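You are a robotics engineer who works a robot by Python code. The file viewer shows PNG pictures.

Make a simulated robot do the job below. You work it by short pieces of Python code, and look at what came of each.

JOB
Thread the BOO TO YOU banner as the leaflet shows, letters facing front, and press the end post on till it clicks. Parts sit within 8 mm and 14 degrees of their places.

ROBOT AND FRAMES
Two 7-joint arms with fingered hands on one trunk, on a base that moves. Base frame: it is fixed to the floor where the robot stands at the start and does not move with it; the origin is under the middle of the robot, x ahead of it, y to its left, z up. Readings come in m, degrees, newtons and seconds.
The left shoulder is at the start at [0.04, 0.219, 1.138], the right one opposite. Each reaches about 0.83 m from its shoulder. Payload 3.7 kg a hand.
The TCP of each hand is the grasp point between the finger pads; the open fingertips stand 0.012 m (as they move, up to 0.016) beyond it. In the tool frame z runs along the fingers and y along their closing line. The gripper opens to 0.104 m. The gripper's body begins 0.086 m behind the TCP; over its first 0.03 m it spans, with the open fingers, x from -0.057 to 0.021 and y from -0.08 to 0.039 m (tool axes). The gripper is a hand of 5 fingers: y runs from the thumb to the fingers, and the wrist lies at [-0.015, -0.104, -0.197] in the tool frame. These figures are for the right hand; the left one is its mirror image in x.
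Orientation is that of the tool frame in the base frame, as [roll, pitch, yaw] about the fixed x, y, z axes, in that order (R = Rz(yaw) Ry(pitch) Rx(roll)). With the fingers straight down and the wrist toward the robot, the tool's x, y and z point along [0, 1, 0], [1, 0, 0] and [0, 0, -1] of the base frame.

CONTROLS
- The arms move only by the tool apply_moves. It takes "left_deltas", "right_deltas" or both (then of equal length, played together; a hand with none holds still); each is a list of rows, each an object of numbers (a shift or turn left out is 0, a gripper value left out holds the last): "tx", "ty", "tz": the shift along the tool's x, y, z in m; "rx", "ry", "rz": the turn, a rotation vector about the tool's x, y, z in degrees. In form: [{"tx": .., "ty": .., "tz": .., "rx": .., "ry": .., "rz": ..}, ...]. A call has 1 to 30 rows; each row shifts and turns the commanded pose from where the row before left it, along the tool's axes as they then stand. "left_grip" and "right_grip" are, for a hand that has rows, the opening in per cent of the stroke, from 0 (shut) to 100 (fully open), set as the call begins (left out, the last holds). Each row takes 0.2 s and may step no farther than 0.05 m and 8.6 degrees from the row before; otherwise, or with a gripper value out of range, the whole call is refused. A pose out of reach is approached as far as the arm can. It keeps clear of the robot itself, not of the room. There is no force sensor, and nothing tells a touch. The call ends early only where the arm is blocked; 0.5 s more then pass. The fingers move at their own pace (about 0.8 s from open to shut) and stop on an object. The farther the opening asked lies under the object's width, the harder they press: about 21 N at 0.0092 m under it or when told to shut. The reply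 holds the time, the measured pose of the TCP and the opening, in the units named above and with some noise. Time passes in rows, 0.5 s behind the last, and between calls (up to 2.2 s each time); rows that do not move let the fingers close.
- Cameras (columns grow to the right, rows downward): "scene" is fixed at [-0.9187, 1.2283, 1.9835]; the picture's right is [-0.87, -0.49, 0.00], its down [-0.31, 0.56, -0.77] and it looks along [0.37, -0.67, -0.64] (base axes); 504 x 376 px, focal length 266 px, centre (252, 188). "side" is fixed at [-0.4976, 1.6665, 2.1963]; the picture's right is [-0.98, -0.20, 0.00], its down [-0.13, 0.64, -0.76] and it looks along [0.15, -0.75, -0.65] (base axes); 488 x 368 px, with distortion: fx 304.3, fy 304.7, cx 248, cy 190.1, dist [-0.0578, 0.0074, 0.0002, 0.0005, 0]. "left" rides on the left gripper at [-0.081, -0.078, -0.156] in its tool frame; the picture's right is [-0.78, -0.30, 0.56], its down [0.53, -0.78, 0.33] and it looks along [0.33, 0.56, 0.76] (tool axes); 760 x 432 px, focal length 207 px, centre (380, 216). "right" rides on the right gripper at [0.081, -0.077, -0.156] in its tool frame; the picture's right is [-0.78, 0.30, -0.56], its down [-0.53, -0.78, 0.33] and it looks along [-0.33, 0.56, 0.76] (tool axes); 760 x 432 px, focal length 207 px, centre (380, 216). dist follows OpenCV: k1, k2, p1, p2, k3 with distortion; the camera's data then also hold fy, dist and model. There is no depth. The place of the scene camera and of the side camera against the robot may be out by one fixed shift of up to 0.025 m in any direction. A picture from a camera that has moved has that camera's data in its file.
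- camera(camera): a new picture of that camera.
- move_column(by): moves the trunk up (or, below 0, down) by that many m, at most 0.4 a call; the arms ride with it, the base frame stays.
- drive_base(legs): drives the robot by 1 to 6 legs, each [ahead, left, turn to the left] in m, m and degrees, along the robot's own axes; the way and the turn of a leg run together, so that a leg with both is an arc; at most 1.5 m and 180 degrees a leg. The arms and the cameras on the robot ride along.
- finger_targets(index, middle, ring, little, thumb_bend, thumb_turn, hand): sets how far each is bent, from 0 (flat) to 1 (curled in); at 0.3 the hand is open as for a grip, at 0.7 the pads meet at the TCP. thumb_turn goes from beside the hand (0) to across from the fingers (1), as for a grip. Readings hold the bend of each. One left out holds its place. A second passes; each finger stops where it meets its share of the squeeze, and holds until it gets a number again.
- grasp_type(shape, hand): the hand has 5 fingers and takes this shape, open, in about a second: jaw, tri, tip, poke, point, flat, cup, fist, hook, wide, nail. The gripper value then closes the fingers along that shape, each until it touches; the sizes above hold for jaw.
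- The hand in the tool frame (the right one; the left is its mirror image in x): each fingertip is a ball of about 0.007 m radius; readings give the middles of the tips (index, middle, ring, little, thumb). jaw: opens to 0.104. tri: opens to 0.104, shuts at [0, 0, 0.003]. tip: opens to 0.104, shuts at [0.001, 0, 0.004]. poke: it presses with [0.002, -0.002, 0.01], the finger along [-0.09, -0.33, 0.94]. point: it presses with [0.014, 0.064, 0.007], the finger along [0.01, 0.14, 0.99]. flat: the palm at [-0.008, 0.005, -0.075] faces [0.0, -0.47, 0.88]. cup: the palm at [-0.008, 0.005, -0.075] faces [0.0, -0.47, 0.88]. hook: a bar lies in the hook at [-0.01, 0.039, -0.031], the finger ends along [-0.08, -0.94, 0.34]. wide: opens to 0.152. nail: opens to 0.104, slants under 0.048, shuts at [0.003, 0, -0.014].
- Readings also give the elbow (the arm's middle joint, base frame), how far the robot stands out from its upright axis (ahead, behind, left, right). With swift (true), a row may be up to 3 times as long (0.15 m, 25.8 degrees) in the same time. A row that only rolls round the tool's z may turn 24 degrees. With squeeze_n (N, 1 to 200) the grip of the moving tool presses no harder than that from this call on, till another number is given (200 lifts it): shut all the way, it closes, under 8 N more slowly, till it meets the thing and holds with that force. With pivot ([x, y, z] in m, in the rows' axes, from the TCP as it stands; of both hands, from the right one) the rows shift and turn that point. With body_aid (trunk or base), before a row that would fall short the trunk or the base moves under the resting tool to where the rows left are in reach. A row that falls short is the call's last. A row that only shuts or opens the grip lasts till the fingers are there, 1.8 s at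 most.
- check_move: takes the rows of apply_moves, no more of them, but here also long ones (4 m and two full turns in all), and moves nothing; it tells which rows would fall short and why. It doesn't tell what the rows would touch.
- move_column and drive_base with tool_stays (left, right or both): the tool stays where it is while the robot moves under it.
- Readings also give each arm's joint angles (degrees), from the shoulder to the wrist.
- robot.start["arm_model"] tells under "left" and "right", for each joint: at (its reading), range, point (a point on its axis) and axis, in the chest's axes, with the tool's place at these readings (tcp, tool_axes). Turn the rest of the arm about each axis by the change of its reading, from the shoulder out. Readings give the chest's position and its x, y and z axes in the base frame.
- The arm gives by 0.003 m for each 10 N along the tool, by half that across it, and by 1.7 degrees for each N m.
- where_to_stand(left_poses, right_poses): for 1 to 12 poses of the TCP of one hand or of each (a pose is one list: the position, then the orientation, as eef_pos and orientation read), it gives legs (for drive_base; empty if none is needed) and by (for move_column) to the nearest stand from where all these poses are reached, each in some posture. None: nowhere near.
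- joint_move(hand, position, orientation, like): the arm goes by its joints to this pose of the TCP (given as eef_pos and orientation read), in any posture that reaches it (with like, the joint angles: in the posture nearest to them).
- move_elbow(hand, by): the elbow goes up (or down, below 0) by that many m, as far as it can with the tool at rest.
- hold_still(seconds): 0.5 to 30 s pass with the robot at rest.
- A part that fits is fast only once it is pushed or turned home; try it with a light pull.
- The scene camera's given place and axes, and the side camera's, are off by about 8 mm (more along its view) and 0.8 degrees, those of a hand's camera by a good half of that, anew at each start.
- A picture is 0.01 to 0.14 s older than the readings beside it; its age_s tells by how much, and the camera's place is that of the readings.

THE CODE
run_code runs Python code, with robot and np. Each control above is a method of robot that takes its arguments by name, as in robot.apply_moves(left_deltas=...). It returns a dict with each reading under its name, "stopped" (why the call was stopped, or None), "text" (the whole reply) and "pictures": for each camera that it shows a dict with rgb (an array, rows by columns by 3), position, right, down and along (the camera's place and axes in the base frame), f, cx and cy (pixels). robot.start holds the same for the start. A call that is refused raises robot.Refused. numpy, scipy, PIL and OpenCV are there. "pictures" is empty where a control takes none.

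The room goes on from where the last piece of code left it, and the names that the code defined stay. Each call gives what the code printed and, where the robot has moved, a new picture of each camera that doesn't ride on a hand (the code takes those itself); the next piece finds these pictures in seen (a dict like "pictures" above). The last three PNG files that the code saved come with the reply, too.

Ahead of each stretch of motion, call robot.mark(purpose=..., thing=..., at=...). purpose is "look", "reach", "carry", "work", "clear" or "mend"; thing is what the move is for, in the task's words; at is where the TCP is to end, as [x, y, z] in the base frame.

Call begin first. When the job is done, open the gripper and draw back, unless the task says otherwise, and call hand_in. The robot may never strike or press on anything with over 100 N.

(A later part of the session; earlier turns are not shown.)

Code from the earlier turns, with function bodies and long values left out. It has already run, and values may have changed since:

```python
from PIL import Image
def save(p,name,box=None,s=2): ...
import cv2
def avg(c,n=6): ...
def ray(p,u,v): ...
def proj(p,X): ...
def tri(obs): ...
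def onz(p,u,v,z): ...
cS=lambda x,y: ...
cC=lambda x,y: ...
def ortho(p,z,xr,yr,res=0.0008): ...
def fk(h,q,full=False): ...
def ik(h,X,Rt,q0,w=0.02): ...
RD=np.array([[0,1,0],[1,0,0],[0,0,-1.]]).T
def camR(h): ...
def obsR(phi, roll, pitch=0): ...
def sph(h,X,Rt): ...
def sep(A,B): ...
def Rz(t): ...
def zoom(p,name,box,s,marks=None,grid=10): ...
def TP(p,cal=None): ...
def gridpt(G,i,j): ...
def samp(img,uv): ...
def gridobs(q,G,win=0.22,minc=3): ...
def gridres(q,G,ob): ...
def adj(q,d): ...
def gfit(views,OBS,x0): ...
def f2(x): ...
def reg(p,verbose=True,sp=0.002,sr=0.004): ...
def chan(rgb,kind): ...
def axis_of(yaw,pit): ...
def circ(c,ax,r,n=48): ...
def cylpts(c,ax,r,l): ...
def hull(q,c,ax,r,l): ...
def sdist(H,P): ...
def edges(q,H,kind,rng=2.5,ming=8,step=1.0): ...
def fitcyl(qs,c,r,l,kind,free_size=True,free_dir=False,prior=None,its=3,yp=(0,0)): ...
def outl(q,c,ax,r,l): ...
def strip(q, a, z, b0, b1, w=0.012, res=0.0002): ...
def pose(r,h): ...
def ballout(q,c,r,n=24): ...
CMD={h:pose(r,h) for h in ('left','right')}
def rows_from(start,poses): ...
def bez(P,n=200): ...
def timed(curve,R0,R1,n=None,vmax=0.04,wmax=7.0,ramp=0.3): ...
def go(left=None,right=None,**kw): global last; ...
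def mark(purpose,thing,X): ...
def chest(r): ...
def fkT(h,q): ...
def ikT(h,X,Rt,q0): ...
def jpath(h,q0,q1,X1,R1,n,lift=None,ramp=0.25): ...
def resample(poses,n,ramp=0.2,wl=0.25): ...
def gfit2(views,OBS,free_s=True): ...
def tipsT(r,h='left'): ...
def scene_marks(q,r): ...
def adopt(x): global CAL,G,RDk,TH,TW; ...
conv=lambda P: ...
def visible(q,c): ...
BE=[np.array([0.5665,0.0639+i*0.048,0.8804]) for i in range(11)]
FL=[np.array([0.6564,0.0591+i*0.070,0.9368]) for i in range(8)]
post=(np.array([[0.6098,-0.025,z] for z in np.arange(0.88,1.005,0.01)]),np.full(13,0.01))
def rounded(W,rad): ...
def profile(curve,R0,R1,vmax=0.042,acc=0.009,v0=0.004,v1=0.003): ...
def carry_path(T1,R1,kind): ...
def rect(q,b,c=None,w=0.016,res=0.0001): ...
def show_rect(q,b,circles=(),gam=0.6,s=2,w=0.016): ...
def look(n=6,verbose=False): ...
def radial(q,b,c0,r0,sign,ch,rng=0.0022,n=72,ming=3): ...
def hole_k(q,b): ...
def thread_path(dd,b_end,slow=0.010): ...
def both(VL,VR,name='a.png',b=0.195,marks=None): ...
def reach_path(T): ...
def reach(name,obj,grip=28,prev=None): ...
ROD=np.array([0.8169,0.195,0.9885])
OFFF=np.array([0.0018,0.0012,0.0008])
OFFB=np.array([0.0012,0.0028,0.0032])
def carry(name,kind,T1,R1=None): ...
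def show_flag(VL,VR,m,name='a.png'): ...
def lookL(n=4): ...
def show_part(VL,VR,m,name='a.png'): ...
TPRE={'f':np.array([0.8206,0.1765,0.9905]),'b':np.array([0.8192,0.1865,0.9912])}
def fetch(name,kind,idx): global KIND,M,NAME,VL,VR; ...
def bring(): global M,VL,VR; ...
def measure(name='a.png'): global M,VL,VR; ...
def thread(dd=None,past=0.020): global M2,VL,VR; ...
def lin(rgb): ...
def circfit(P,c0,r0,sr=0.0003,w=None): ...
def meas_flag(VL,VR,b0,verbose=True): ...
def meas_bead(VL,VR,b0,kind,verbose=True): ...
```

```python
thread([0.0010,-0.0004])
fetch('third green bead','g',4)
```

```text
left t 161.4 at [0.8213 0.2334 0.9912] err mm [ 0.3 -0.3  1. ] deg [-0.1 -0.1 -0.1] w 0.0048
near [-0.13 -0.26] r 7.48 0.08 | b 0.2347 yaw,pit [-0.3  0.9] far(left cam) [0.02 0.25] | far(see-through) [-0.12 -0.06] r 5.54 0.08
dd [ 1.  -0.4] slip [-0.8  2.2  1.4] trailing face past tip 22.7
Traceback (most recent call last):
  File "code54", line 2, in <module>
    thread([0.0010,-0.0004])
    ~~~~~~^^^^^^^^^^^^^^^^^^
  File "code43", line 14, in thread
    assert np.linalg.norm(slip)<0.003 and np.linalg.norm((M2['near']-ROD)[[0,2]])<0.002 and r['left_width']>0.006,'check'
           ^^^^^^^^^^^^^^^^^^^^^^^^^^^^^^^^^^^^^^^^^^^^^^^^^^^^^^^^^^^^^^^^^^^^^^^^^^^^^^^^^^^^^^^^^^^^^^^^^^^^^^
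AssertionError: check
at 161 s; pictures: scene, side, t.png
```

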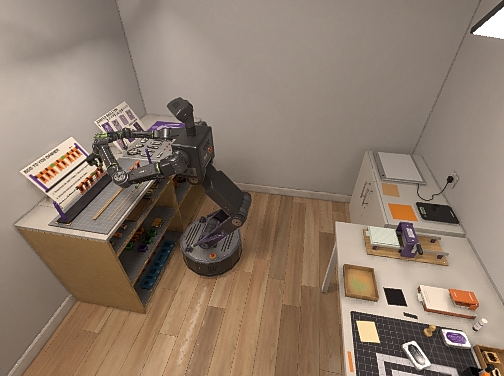

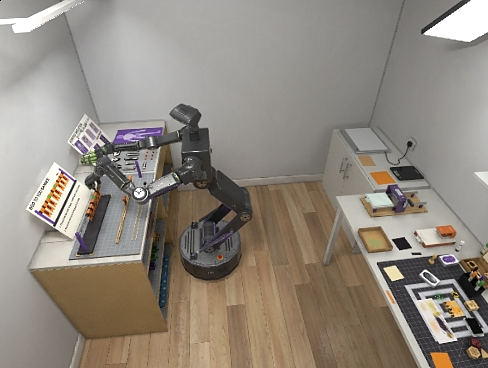

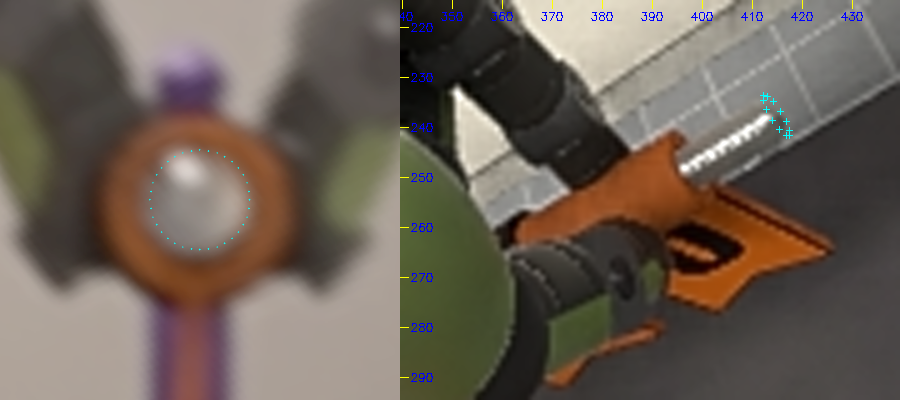

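```python
fetch('third green bead','g',4)
save(seen['scene'],'s.png',(45,140,165,245),6) if False else None
```

```text
left t 166.3 at [0.5672 0.2554 0.8866] err mm [-0.5 -3.3  3. ] deg [-0.1  0.  -0.2] w 0.0329
part [0.4 0.3 0.2] from camera [  78.    82.  -158.3]
left t 168.0 at [0.5673 0.2557 0.8867] err mm [-0.4 -3.   3.1] deg [-0. -0. -0.] w 0.0138
left t 171.8 at [0.8195 0.1856 0.9913] err mm [ 0.9 -0.9  0.1] deg [-0. -0. -0.] w 0.0138
[-0.0012, 0.0118, 0.0037] [-0.0011, -0.0166, 0.0025]
near [-0.54 -1.13] r 9.85 0.31 | b 0.1847 | hole [-0.62 -0.61] r 4.68 0.12
in hand [  75.8   82.  -158.2] cam-cmd [-78.  -83.8 154.4]
at 172 s; pictures: scene, side, p.png, a.png
```

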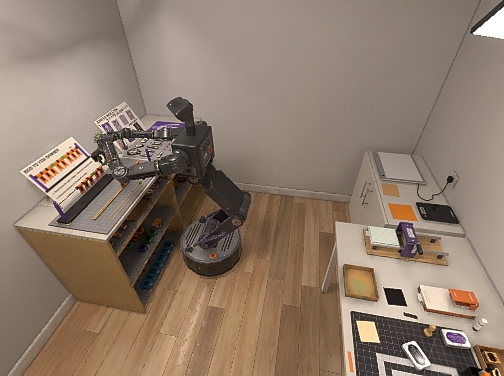

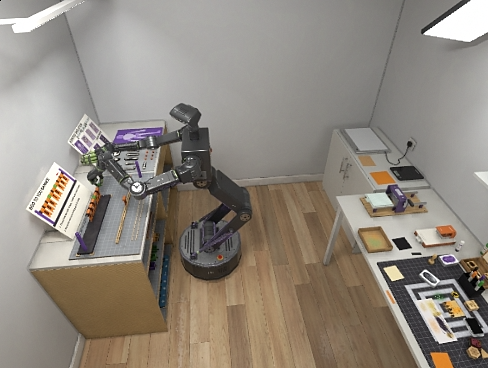

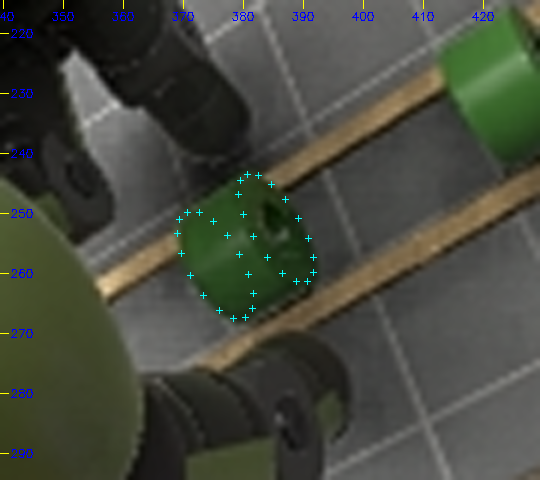

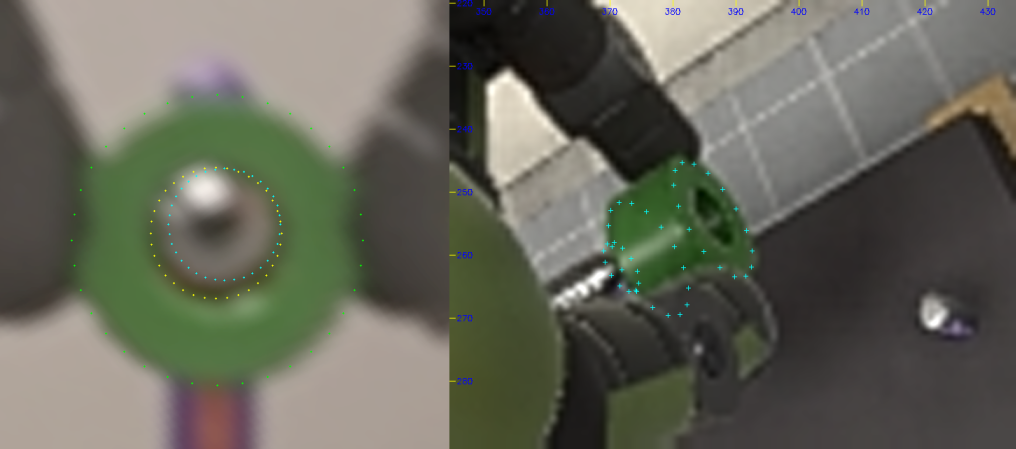

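```python
thread([0.0008,0.0004])
fetch('fourth green bead','g',3)
```

```text
left t 173.7 at [0.8188 0.2228 0.9914] err mm [-0.6 -0.  -0.2] deg [-0.  -0.1 -0.2] w 0.0132
near [-0.62 -0.  ] r 9.99 0.27 | b 0.2211 | hole [-0.53  0.13] r 5.18 0.14
dd [0.8 0.4] slip [ 0.7 -0.5  0.5] trailing face past tip 20.1
left t 177.9 at [0.5675 0.2108 0.8853] err mm [-0.2  0.1  1.7] deg [-0.  -0.1 -0.1] w 0.0306
part [0.4 0.4 0.1] from camera [  77.9   79.9 -158.6]
left t 179.0 at [0.5676 0.2107 0.8856] err mm [-0.1 -0.   2. ] deg [-0.  -0.1 -0.1] w 0.0137
left t 182.2 at [0.8187 0.1853 0.9935] err mm [ 0.1 -1.2  2.3] deg [-0.  -0.  -0.1] w 0.0122
[0.0003, 0.0133, 0.0037] [0.0, -0.0141, 0.0033]
near [ 0.4  -0.03] r 10.02 0.22 | b 0.1823 | hole [0.16 0.15] r 4.66 0.08
in hand [  77.    79.7 -158.9] cam-cmd [-78.3 -83.9 156.1]
at 182 s; pictures: scene, side, t.png, p.png, a.png
```

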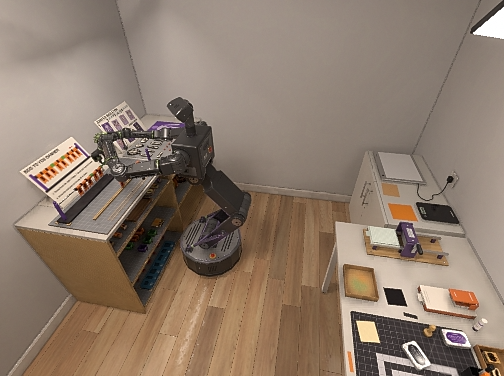

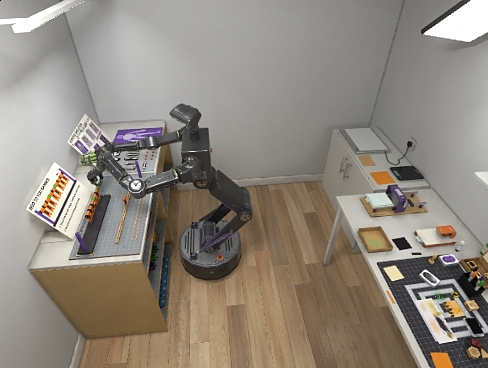

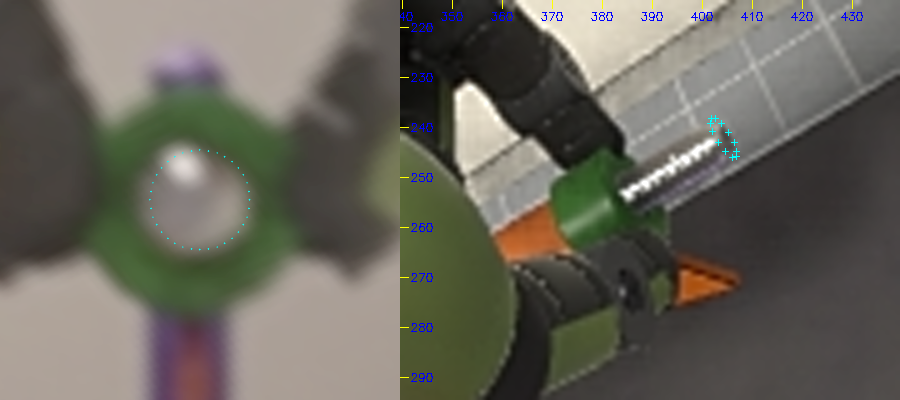

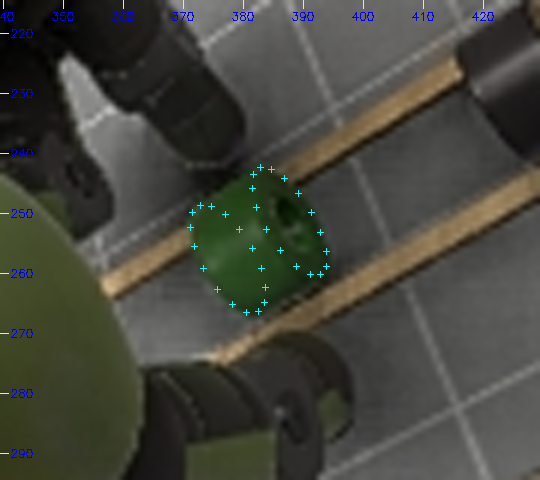

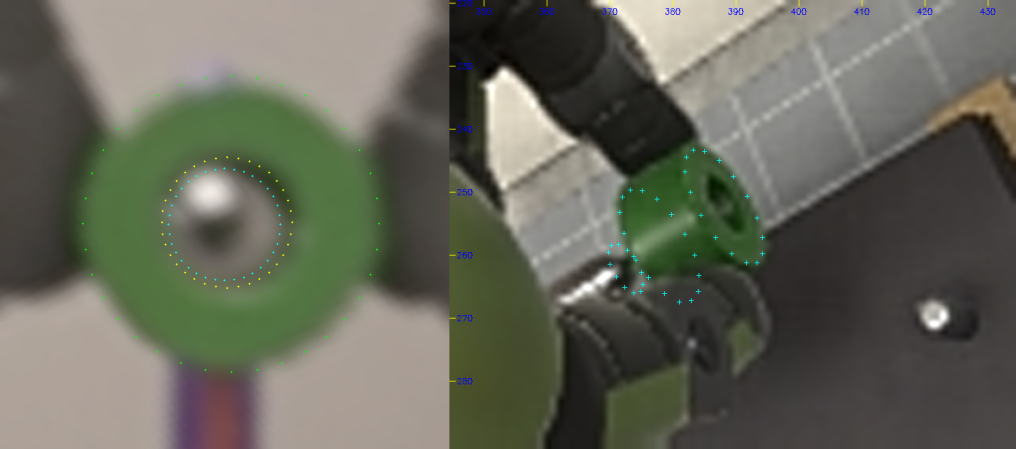

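```python
keep=CMD['left'];RS=sph('right',*CMD['right'])
for nm,obj,k in [('Y',FL[1]+OFFF,'f'),('O',FL[0]+OFFF,'f'),('b0',BE[0]+OFFB,'k'),('b1',BE[1]+OFFB,'k')]:
    CMD['left']=(np.array([0.819,0.224,0.991]),RD);p1=reach_path(obj);CMD['left']=(obj,RD);p2=carry_path(TPRE['f' if k=='f' else 'b'],RD,k)
    print(nm,[round(min(sep(sph('left',*p),S_) for p in P_),3) for P_ in (p1,p2) for S_ in (RS,post)])
CMD['left']=keep
thread([0.0,-0.0001])
fetch('flag Y','f',1)
```

```text
Y [np.float64(0.066), np.float64(0.078), np.float64(0.036), np.float64(0.081)]
O [np.float64(0.06), np.float64(0.047), np.float64(0.036), np.float64(0.047)]
b0 [np.float64(0.066), np.float64(0.058), np.float64(0.039), np.float64(0.058)]
b1 [np.float64(0.066), np.float64(0.094), np.float64(0.039), np.float64(0.095)]
left t 184.6 at [0.8186 0.2257 0.9925] err mm [-0.   0.5  1.4] deg [ 0.   0.1 -0.2] w 0.0114
near [-1.08  0.67] r 10.09 0.11 | b 0.2203 | hole [-0.65  0.47] r 5.33 0.18
dd [ 0.  -0.1] slip [-0.3 -1.3  1.6] trailing face past tip 19.3
left t 188.2 at [0.6565 0.1306 0.9376] err mm [-1.7  0.3  0. ] deg [ 0.   0.1 -0.2] w 0.0261
part [ 0.6  0.3 -2.8] from camera [  78.7   82.3 -157.5]
left t 189.7 at [0.6566 0.1307 0.9379] err mm [-1.6  0.4  0.3] deg [-0.  -0.  -0.2] w 0.01
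left t 192.2 at [0.8187 0.1758 0.9923] err mm [-1.3 -0.7  1.7] deg [ 0.   0.1 -0.2] w 0.0104
[-0.0014, 0.012, 0.0036] [-0.0001, -0.0122, 0.003]
near [0.66 1.46] r 7.28 0.07 | b 0.1749 yaw,pit [-1.4 -1.2] far(left cam) [1.5  0.73] | far(see-through) [0.43 0.64] r 4.17 0.15
in hand [  77.2   81.4 -156.8] cam-cmd [-79.2 -83.  155.8]
at 192 s; pictures: scene, side, t.png, p.png, a.png
```

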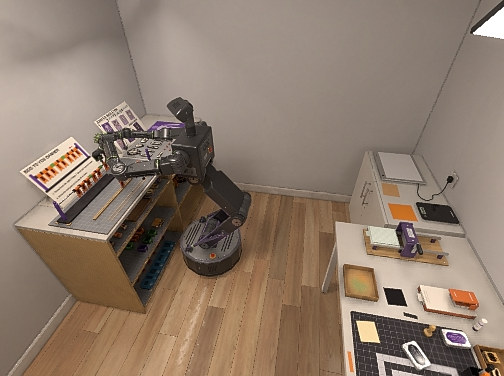

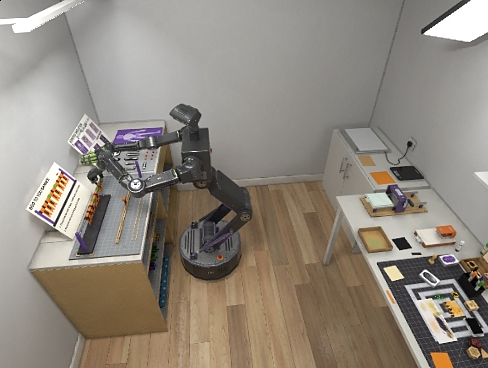

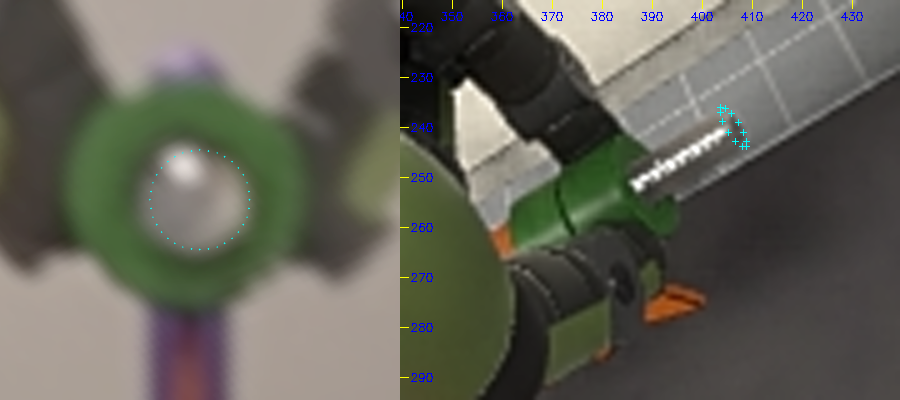

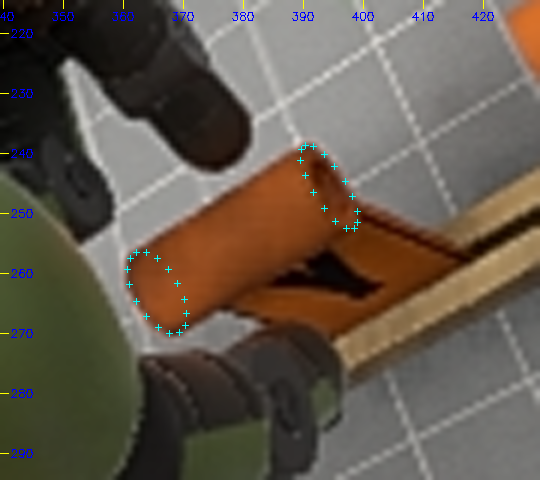

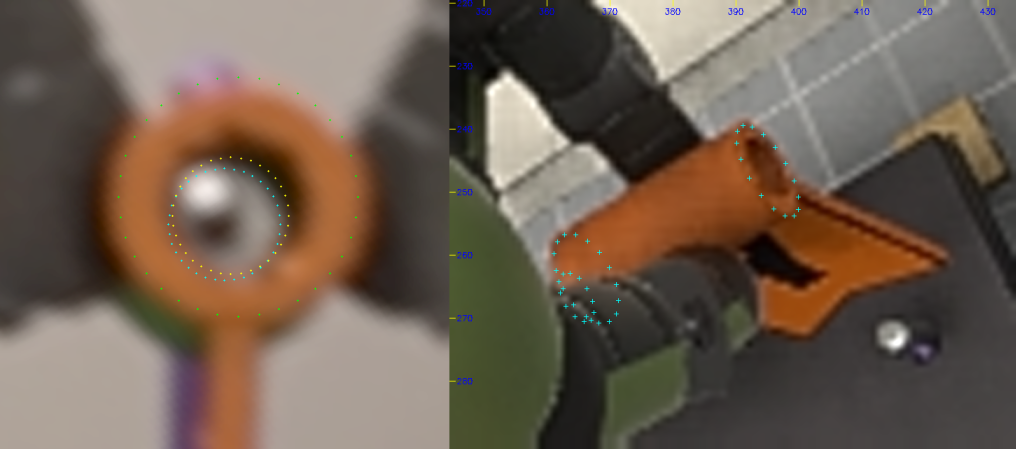

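```python
thread([-0.0006,-0.0012])
fetch('fifth black bead','k',2)
```

```text
left t 194.6 at [0.8179 0.2326 0.9906] err mm [-1.5 -1.   1.2] deg [-0.1  0.  -0.2] w 0.008
near [-1.03 -0.14] r 7.49 0.08 | b 0.2328 yaw,pit [0.7 3.5] far(left cam) [-1.46  1.94] | far(see-through) [-0.3   0.17] r 5.46 0.12
dd [-0.6 -1.2] slip [-0.7  0.9  1.6] trailing face past tip 20.8
left t 199.1 at [0.5674 0.163  0.8845] err mm [-0.3  0.3  0.9] deg [-0.1 -0.1 -0.2] w 0.0336
part [-1.  -0.6  1.6] from camera [  76.4   79.1 -156. ]
left t 200.8 at [0.567  0.1633 0.8848] err mm [-0.7  0.6  1.2] deg [ 0.1 -0.1 -0.2] w 0.0174
left t 204.1 at [0.8178 0.1848 0.9936] err mm [-0.8 -1.7  2.4] deg [-0.  -0.1 -0.2] w 0.0177
[-0.001, 0.0137, 0.0025] [0.0003, -0.0142, 0.0015]
near [-0.37  0.97] r 9.54 0.08 | b 0.1817 | hole [-0.67  1.19] r 5.15 0.14
in hand [  77.5   79.3 -158.3] cam-cmd [-79.6 -84.1 156.5]
at 204 s; pictures: scene, side, t.png, p.png, a.png
```

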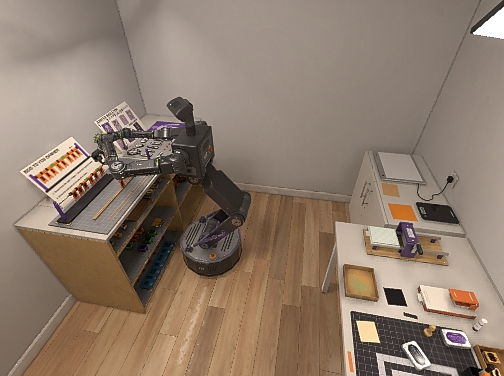

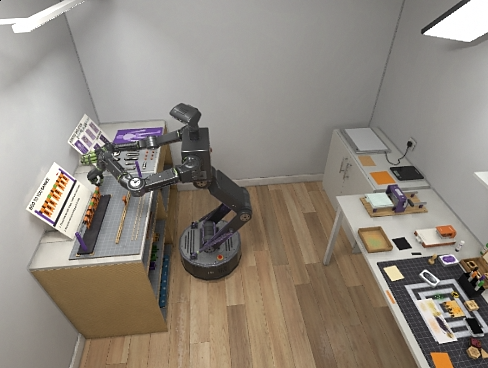

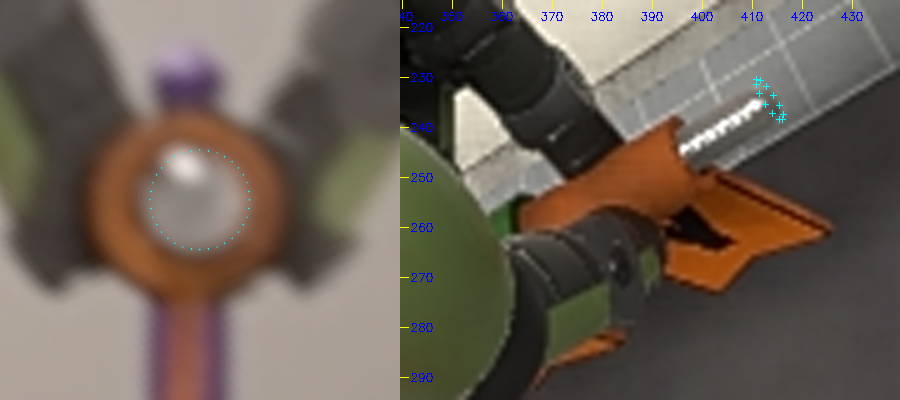

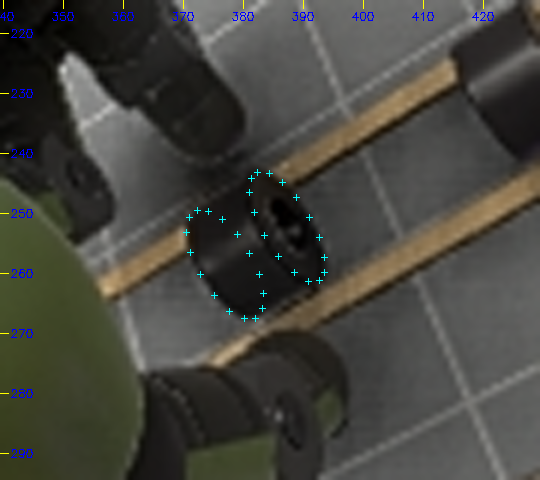

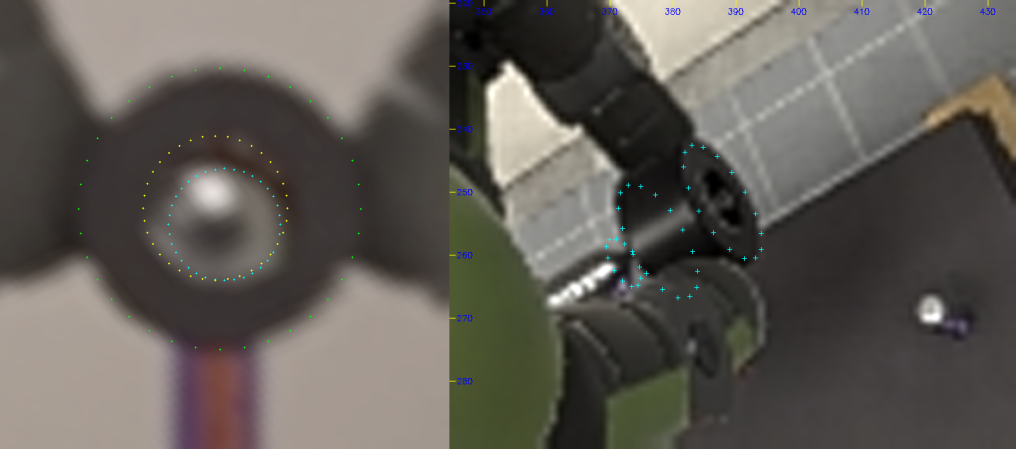

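```python
_lookL=lookL;QS=[]
def lookL(n=4):
    q=_lookL(n);QS.append(q);return q
thread([0.0004,-0.0009])
fetch('fourth flag O','f',0)
im=cv2.resize(QS[-1]['rgb'],None,fx=1.6,fy=1.6,interpolation=cv2.INTER_CUBIC);Image.fromarray(im).save('p.png')
```

```text
left t 206.2 at [0.817  0.2254 0.9913] err mm [-2.  -0.4  1. ] deg [-0.  -0.  -0.2] w 0.0164
near [-0.67 -0.17] r 9.44 0.14 | b 0.2211 | hole [-0.34 -0.02] r 4.9 0.07
dd [ 0.4 -0.9] slip [-0.3 -1.1  1.3] trailing face past tip 20.1
left t 210.6 at [0.657  0.058  0.9364] err mm [-1.2 -2.3 -1.2] deg [-0.  -0.  -0.1] w 0.0284
part [ 0.4  0.1 -2. ] from camera [  78.7   83.5 -156. ]
left t 212.1 at [0.6571 0.0579 0.9368] err mm [-1.1 -2.4 -0.8] deg [-0.  -0.1 -0.1] w 0.0119
left t 214.8 at [0.8185 0.1745 0.991 ] err mm [-1.5 -2.   0.4] deg [ 0.1 -0.1 -0.2] w 0.0106
[-0.0024, 0.0101, 0.0036] [-0.0012, -0.0138, 0.0033]
near [-1.56  0.73] r 7.28 0.06 | b 0.1751 yaw,pit [-0.9 -1.6] far(left cam) [-1.04 -0.24] | far(see-through) [-0.75  0.28] r 4.44 0.11
in hand [  75.6   82.6 -156.8] cam-cmd [-80.  -84.  154.9]
at 215 s; pictures: scene, side, t.png, a.png, p.png
```

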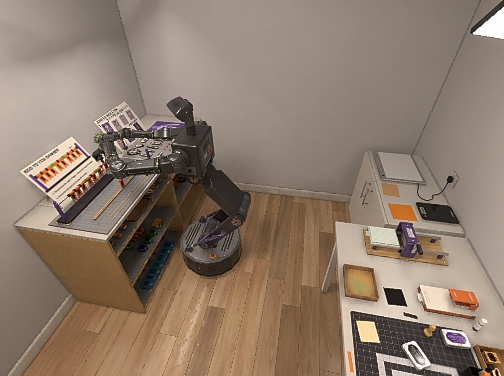

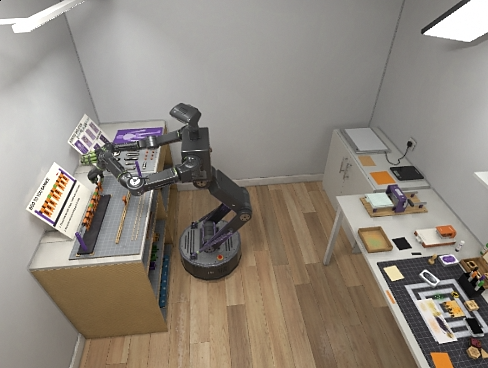

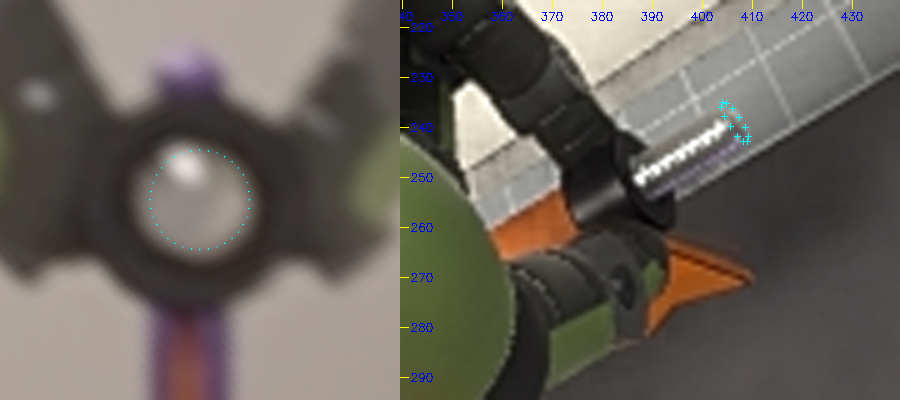

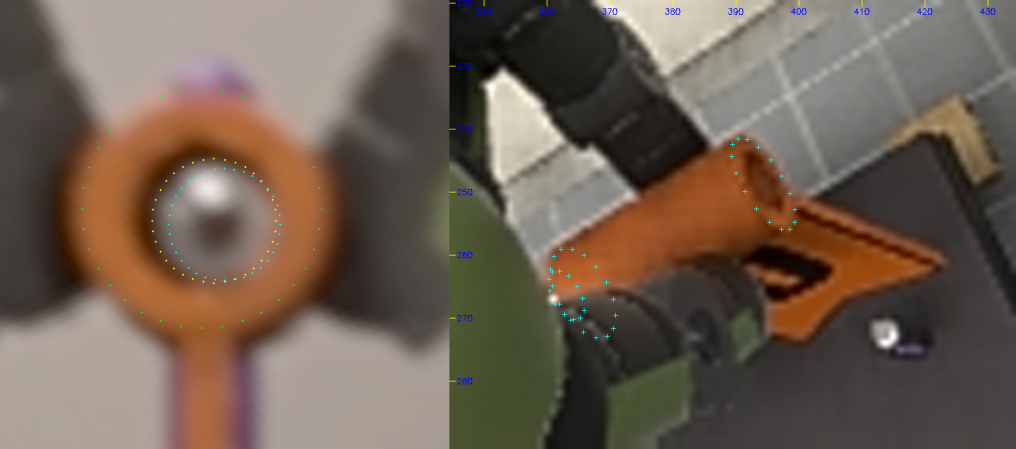

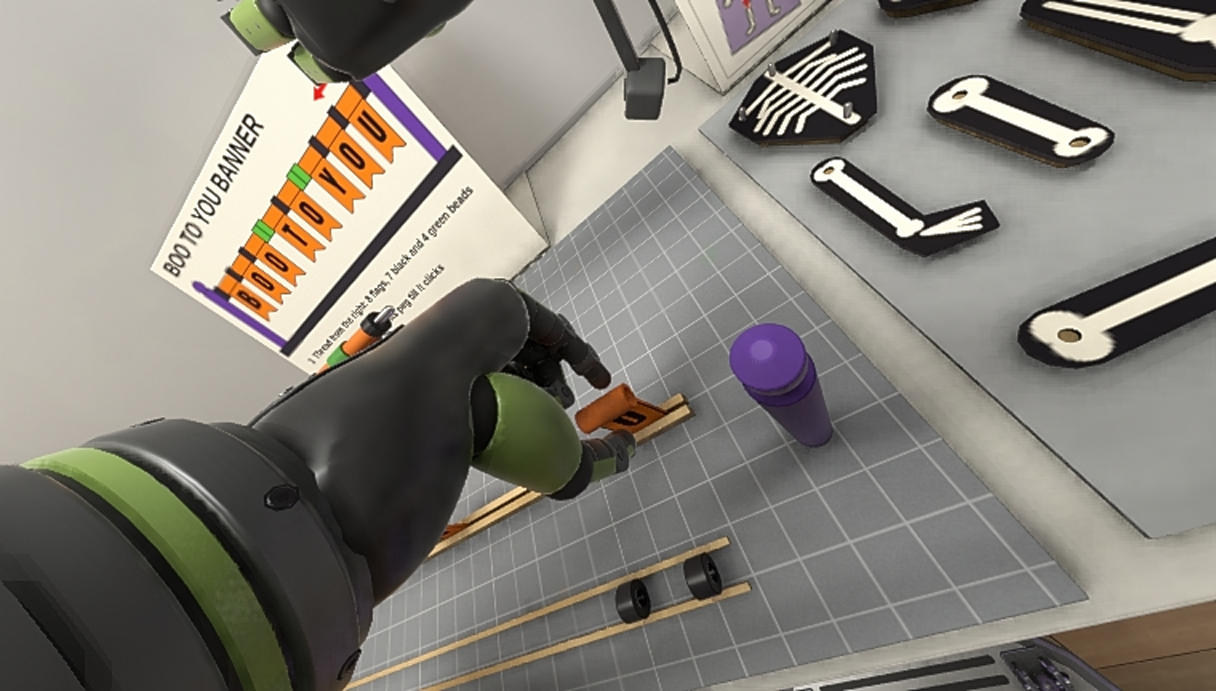

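```python
thread([0.0010,-0.0006])
fetch('sixth black bead','k',1)
def front(q,a=None,b0=0.16,b1=0.64,z0=0.87,z1=1.03,res=0.0003):
    a=ROD[0] if a is None else a
    B_,Z=np.meshgrid(np.arange(b1,b0,-res),np.arange(z1,z0,-res));X=np.stack([np.full(B_.size,a),B_.ravel(),Z.ravel()],1)
    uv=proj(q,X).astype(np.float32);im=cv2.remap(q['rgb'],uv[:,0].reshape(B_.shape),uv[:,1].reshape(B_.shape),cv2.INTER_CUBIC)
    for b in np.arange(np.ceil(b0*50)/50,b1,0.02):
        x=int((b1-b)/res);cv2.line(im,(x,0),(x,10),(0,0,255),1);cv2.putText(im,str(int(round(b*1000))),(x-12,24),0,0.4,(0,0,255),1)
    return im
Image.fromarray(front(QS[-1])).save('p.png')
```

```text
left t 218.0 at [0.8198 0.2313 0.9901] err mm [-1.2 -2.1  0.1] deg [-0.1  0.  -0.2] w 0.0085
near [0.13 0.6 ] r 7.47 0.07 | b 0.2314 yaw,pit [0.4 0.9] far(left cam) [-0.08  1.16] | far(see-through) [-0.18  0.08] r 5.46 0.11
dd [ 1.  -0.6] slip [-0.2 -0.5  1.1] trailing face past tip 19.4
left t 223.6 at [0.5685 0.1144 0.8835] err mm [ 0.8 -0.3 -0.1] deg [-0.1 -0.1 -0.2] w 0.0315
part [-0.3  0.2  0.1] from camera [  78.    80.9 -156.4]
left t 224.7 at [0.5685 0.1146 0.8839] err mm [ 0.8 -0.1  0.3] deg [-0.1 -0.1 -0.2] w 0.0159
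left t 228.1 at [0.8184 0.1855 0.9921] err mm [-0.2 -1.   0.9] deg [-0.  -0.2 -0.1] w 0.0142
[-0.0007, 0.0132, 0.0041] [-0.0015, -0.0145, 0.0034]
near [0.03 1.65] r 9.52 0.09 | b 0.1841 | hole [0.5  1.67] r 5.09 0.11
in hand [  76.4   80.3 -156.9] cam-cmd [-78.1 -82.8 155.8]
at 228 s; pictures: scene, side, t.png, a.png, p.png
```

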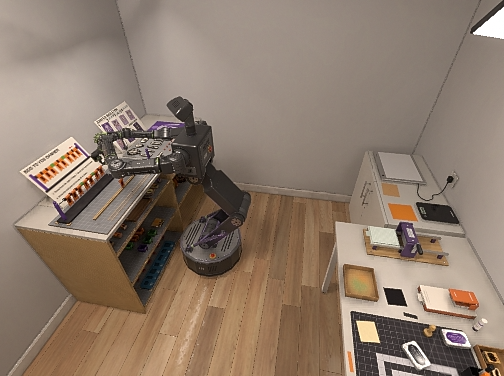

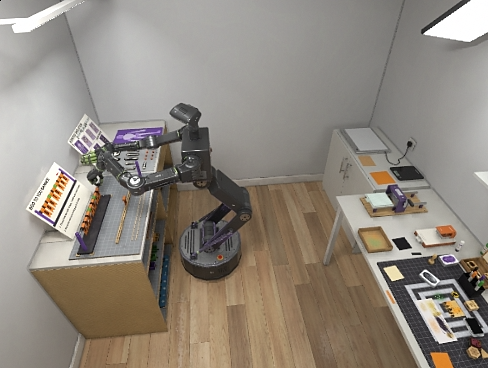

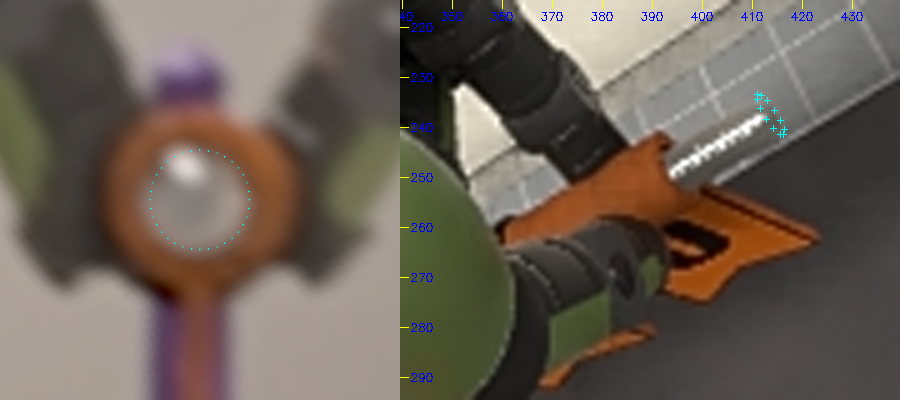

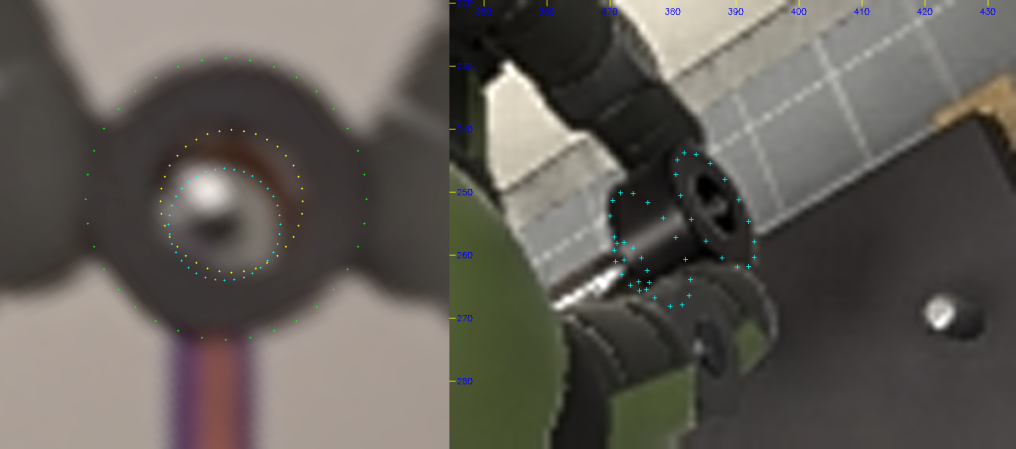

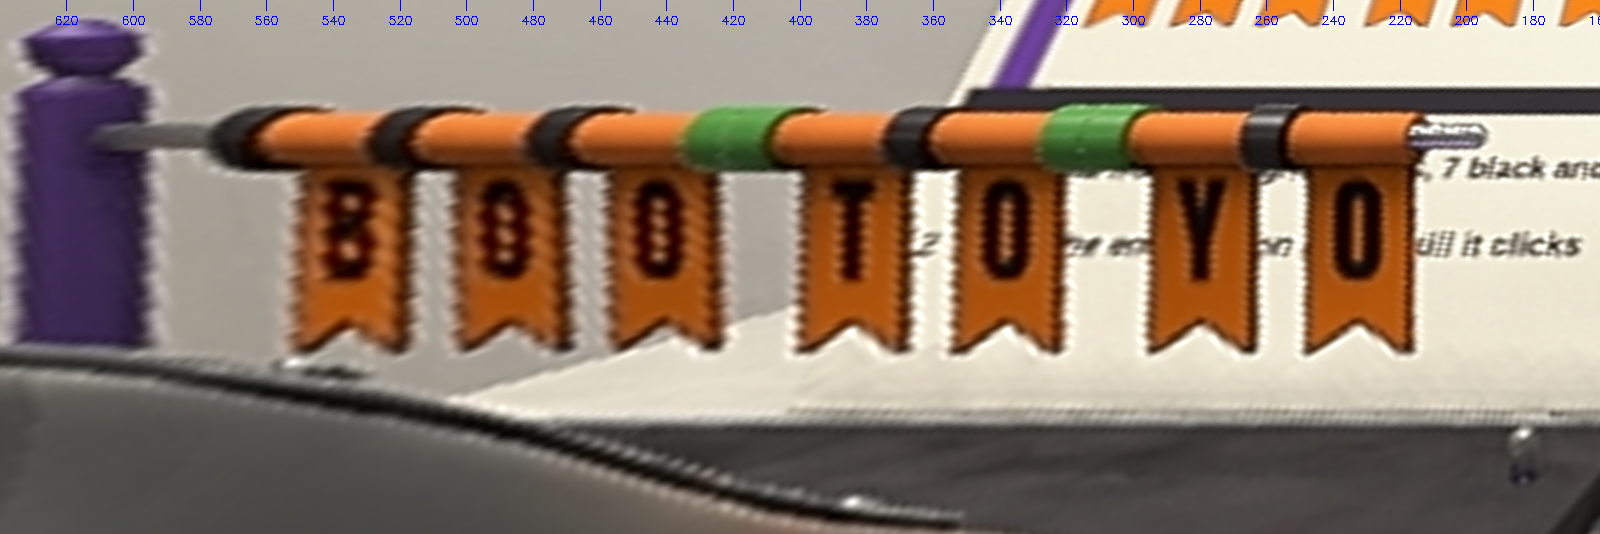

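```python
thread([0.0000,-0.0016])
fetch('flag U','f',3)
Image.fromarray(front(QS[-1])).save('p.png')
```

```text
left t 230.2 at [0.818  0.222  0.9903] err mm [-0.6 -1.5  0.7] deg [-0.  -0.2 -0.1] w 0.0141
near [-1.13 -0.72] r 9.36 0.1 | b 0.2203 | hole [-0.54 -0.01] r 4.8 0.1
dd [ 0.  -1.6] slip [0.4 0.1 0.2] trailing face past tip 19.3
left t 233.7 at [0.6566 0.2693 0.9388] err mm [-1.6 -1.   1.2] deg [-0.1  0.  -0.2] w 0.0272
part [ 0.3  0.1 -2.2] from camera [  78.4   82.7 -158.1]
left t 235.2 at [0.6568 0.2691 0.9391] err mm [-1.4 -1.2  1.5] deg [-0.1 -0.1 -0.2] w 0.0097
left t 238.1 at [0.8193 0.1764 0.9929] err mm [-0.7 -0.1  2.3] deg [ 0.   0.  -0.2] w 0.0093
[-0.0005, 0.0097, 0.0041] [-0.0009, -0.0149, 0.003]
near [-1.51  0.16] r 7.23 0.07 | b 0.1756 yaw,pit [-1.9 -2.1] far(left cam) [-0.4 -1.1] | far(see-through) [-0.88  0.13] r 4.39 0.06
in hand [  75.    82.7 -158. ] cam-cmd [-79.1 -83.7 155.4]
at 238 s; pictures: scene, side, t.png, a.png, p.png
```

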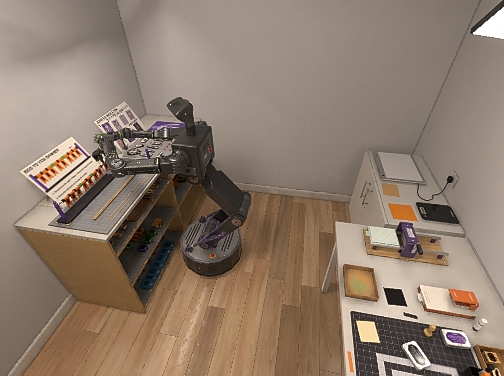

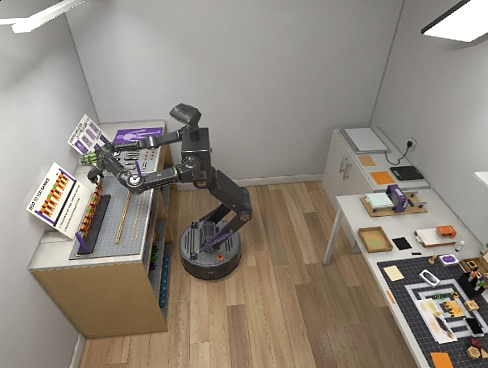

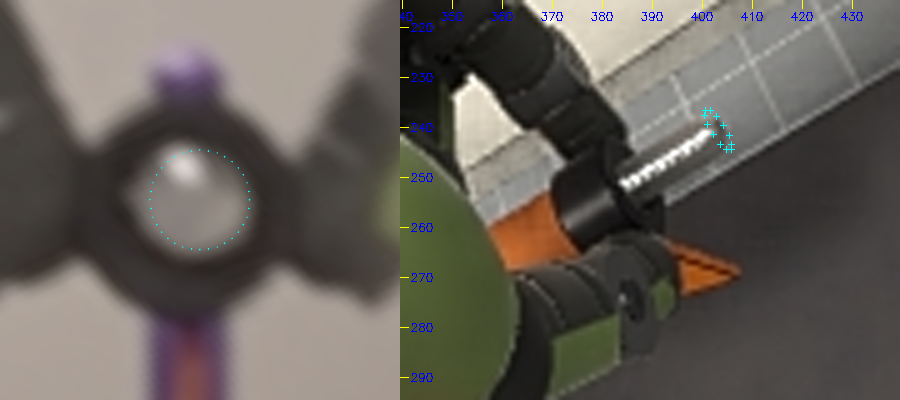

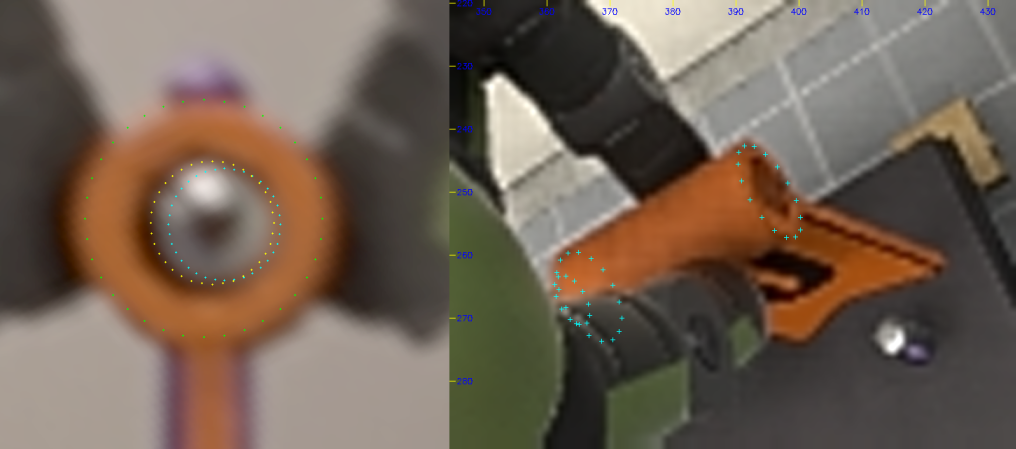

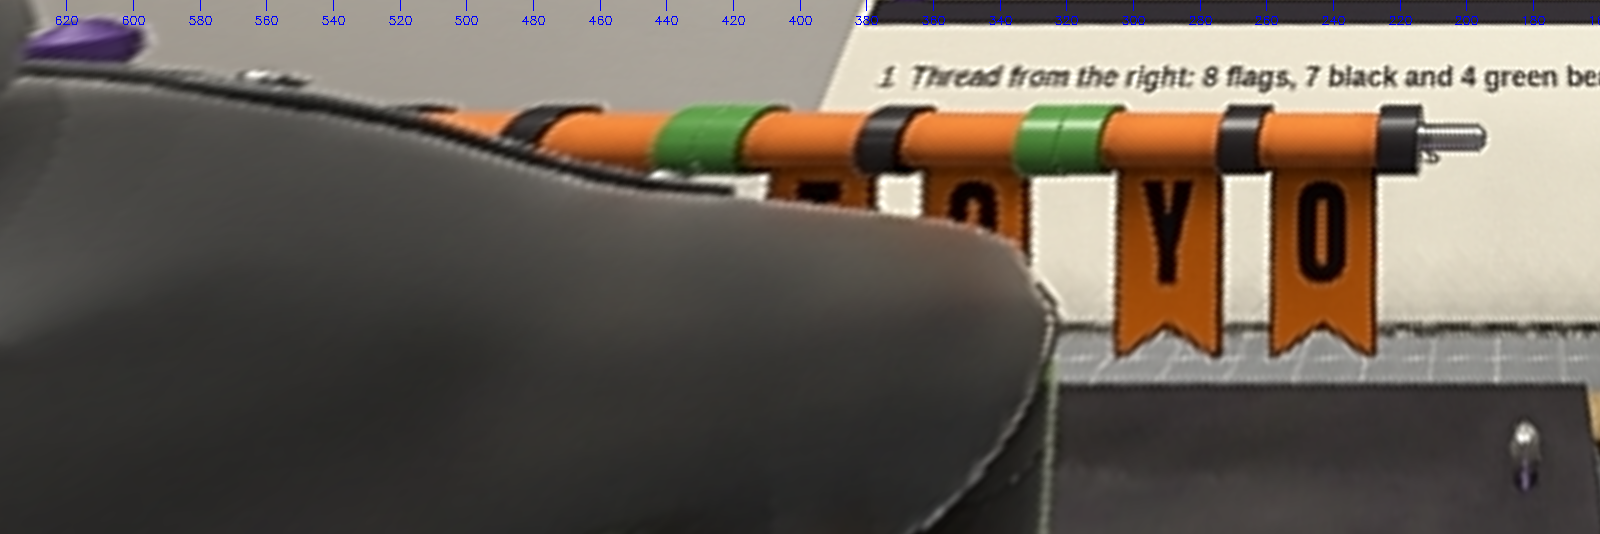

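```python
thread([0.0011,-0.0003],past=0.0125)
fetch('last black bead','k',0)
Image.fromarray(front(QS[-1])).save('p.png')
```

```text
left t 240.7 at [0.82   0.225  0.9918] err mm [-1.1 -0.4  1.5] deg [ 0.   0.  -0.2] w 0.0065
near [-1.36  0.17] r 7.44 0.07 | b 0.2244 yaw,pit [0.5 4.8] far(left cam) [-1.67  3.04] | far(see-through) [-0.39  0.12] r 5.38 0.16
dd [ 1.1 -0.3] slip [-1.   0.3  2.6] trailing face past tip 12.4
left t 245.8 at [0.5666 0.0675 0.8849] err mm [-1.1  0.8  1.3] deg [-0.  -0.1 -0.2] w 0.0293
part [-0.1  0.2  0.1] from camera [  78.1   80.5 -157.8]
left t 247.1 at [0.5665 0.0677 0.8848] err mm [-1.2  1.   1.2] deg [-0.  -0.1 -0.2] w 0.013
left t 251.0 at [0.8178 0.185  0.9928] err mm [-0.8 -1.5  1.6] deg [-0.  -0.1 -0.2] w 0.0142
[0.0005, 0.0137, 0.0048] [0.0003, -0.0138, 0.0035]
near [0.11 0.14] r 9.5 0.08 | b 0.183 | hole [0.69 0.  ] r 5.11 0.22
in hand [  77.7   79.9 -157.6] cam-cmd [-79.3 -83.4 155. ]
at 251 s; pictures: scene, side, t.png, a.png, p.png
```

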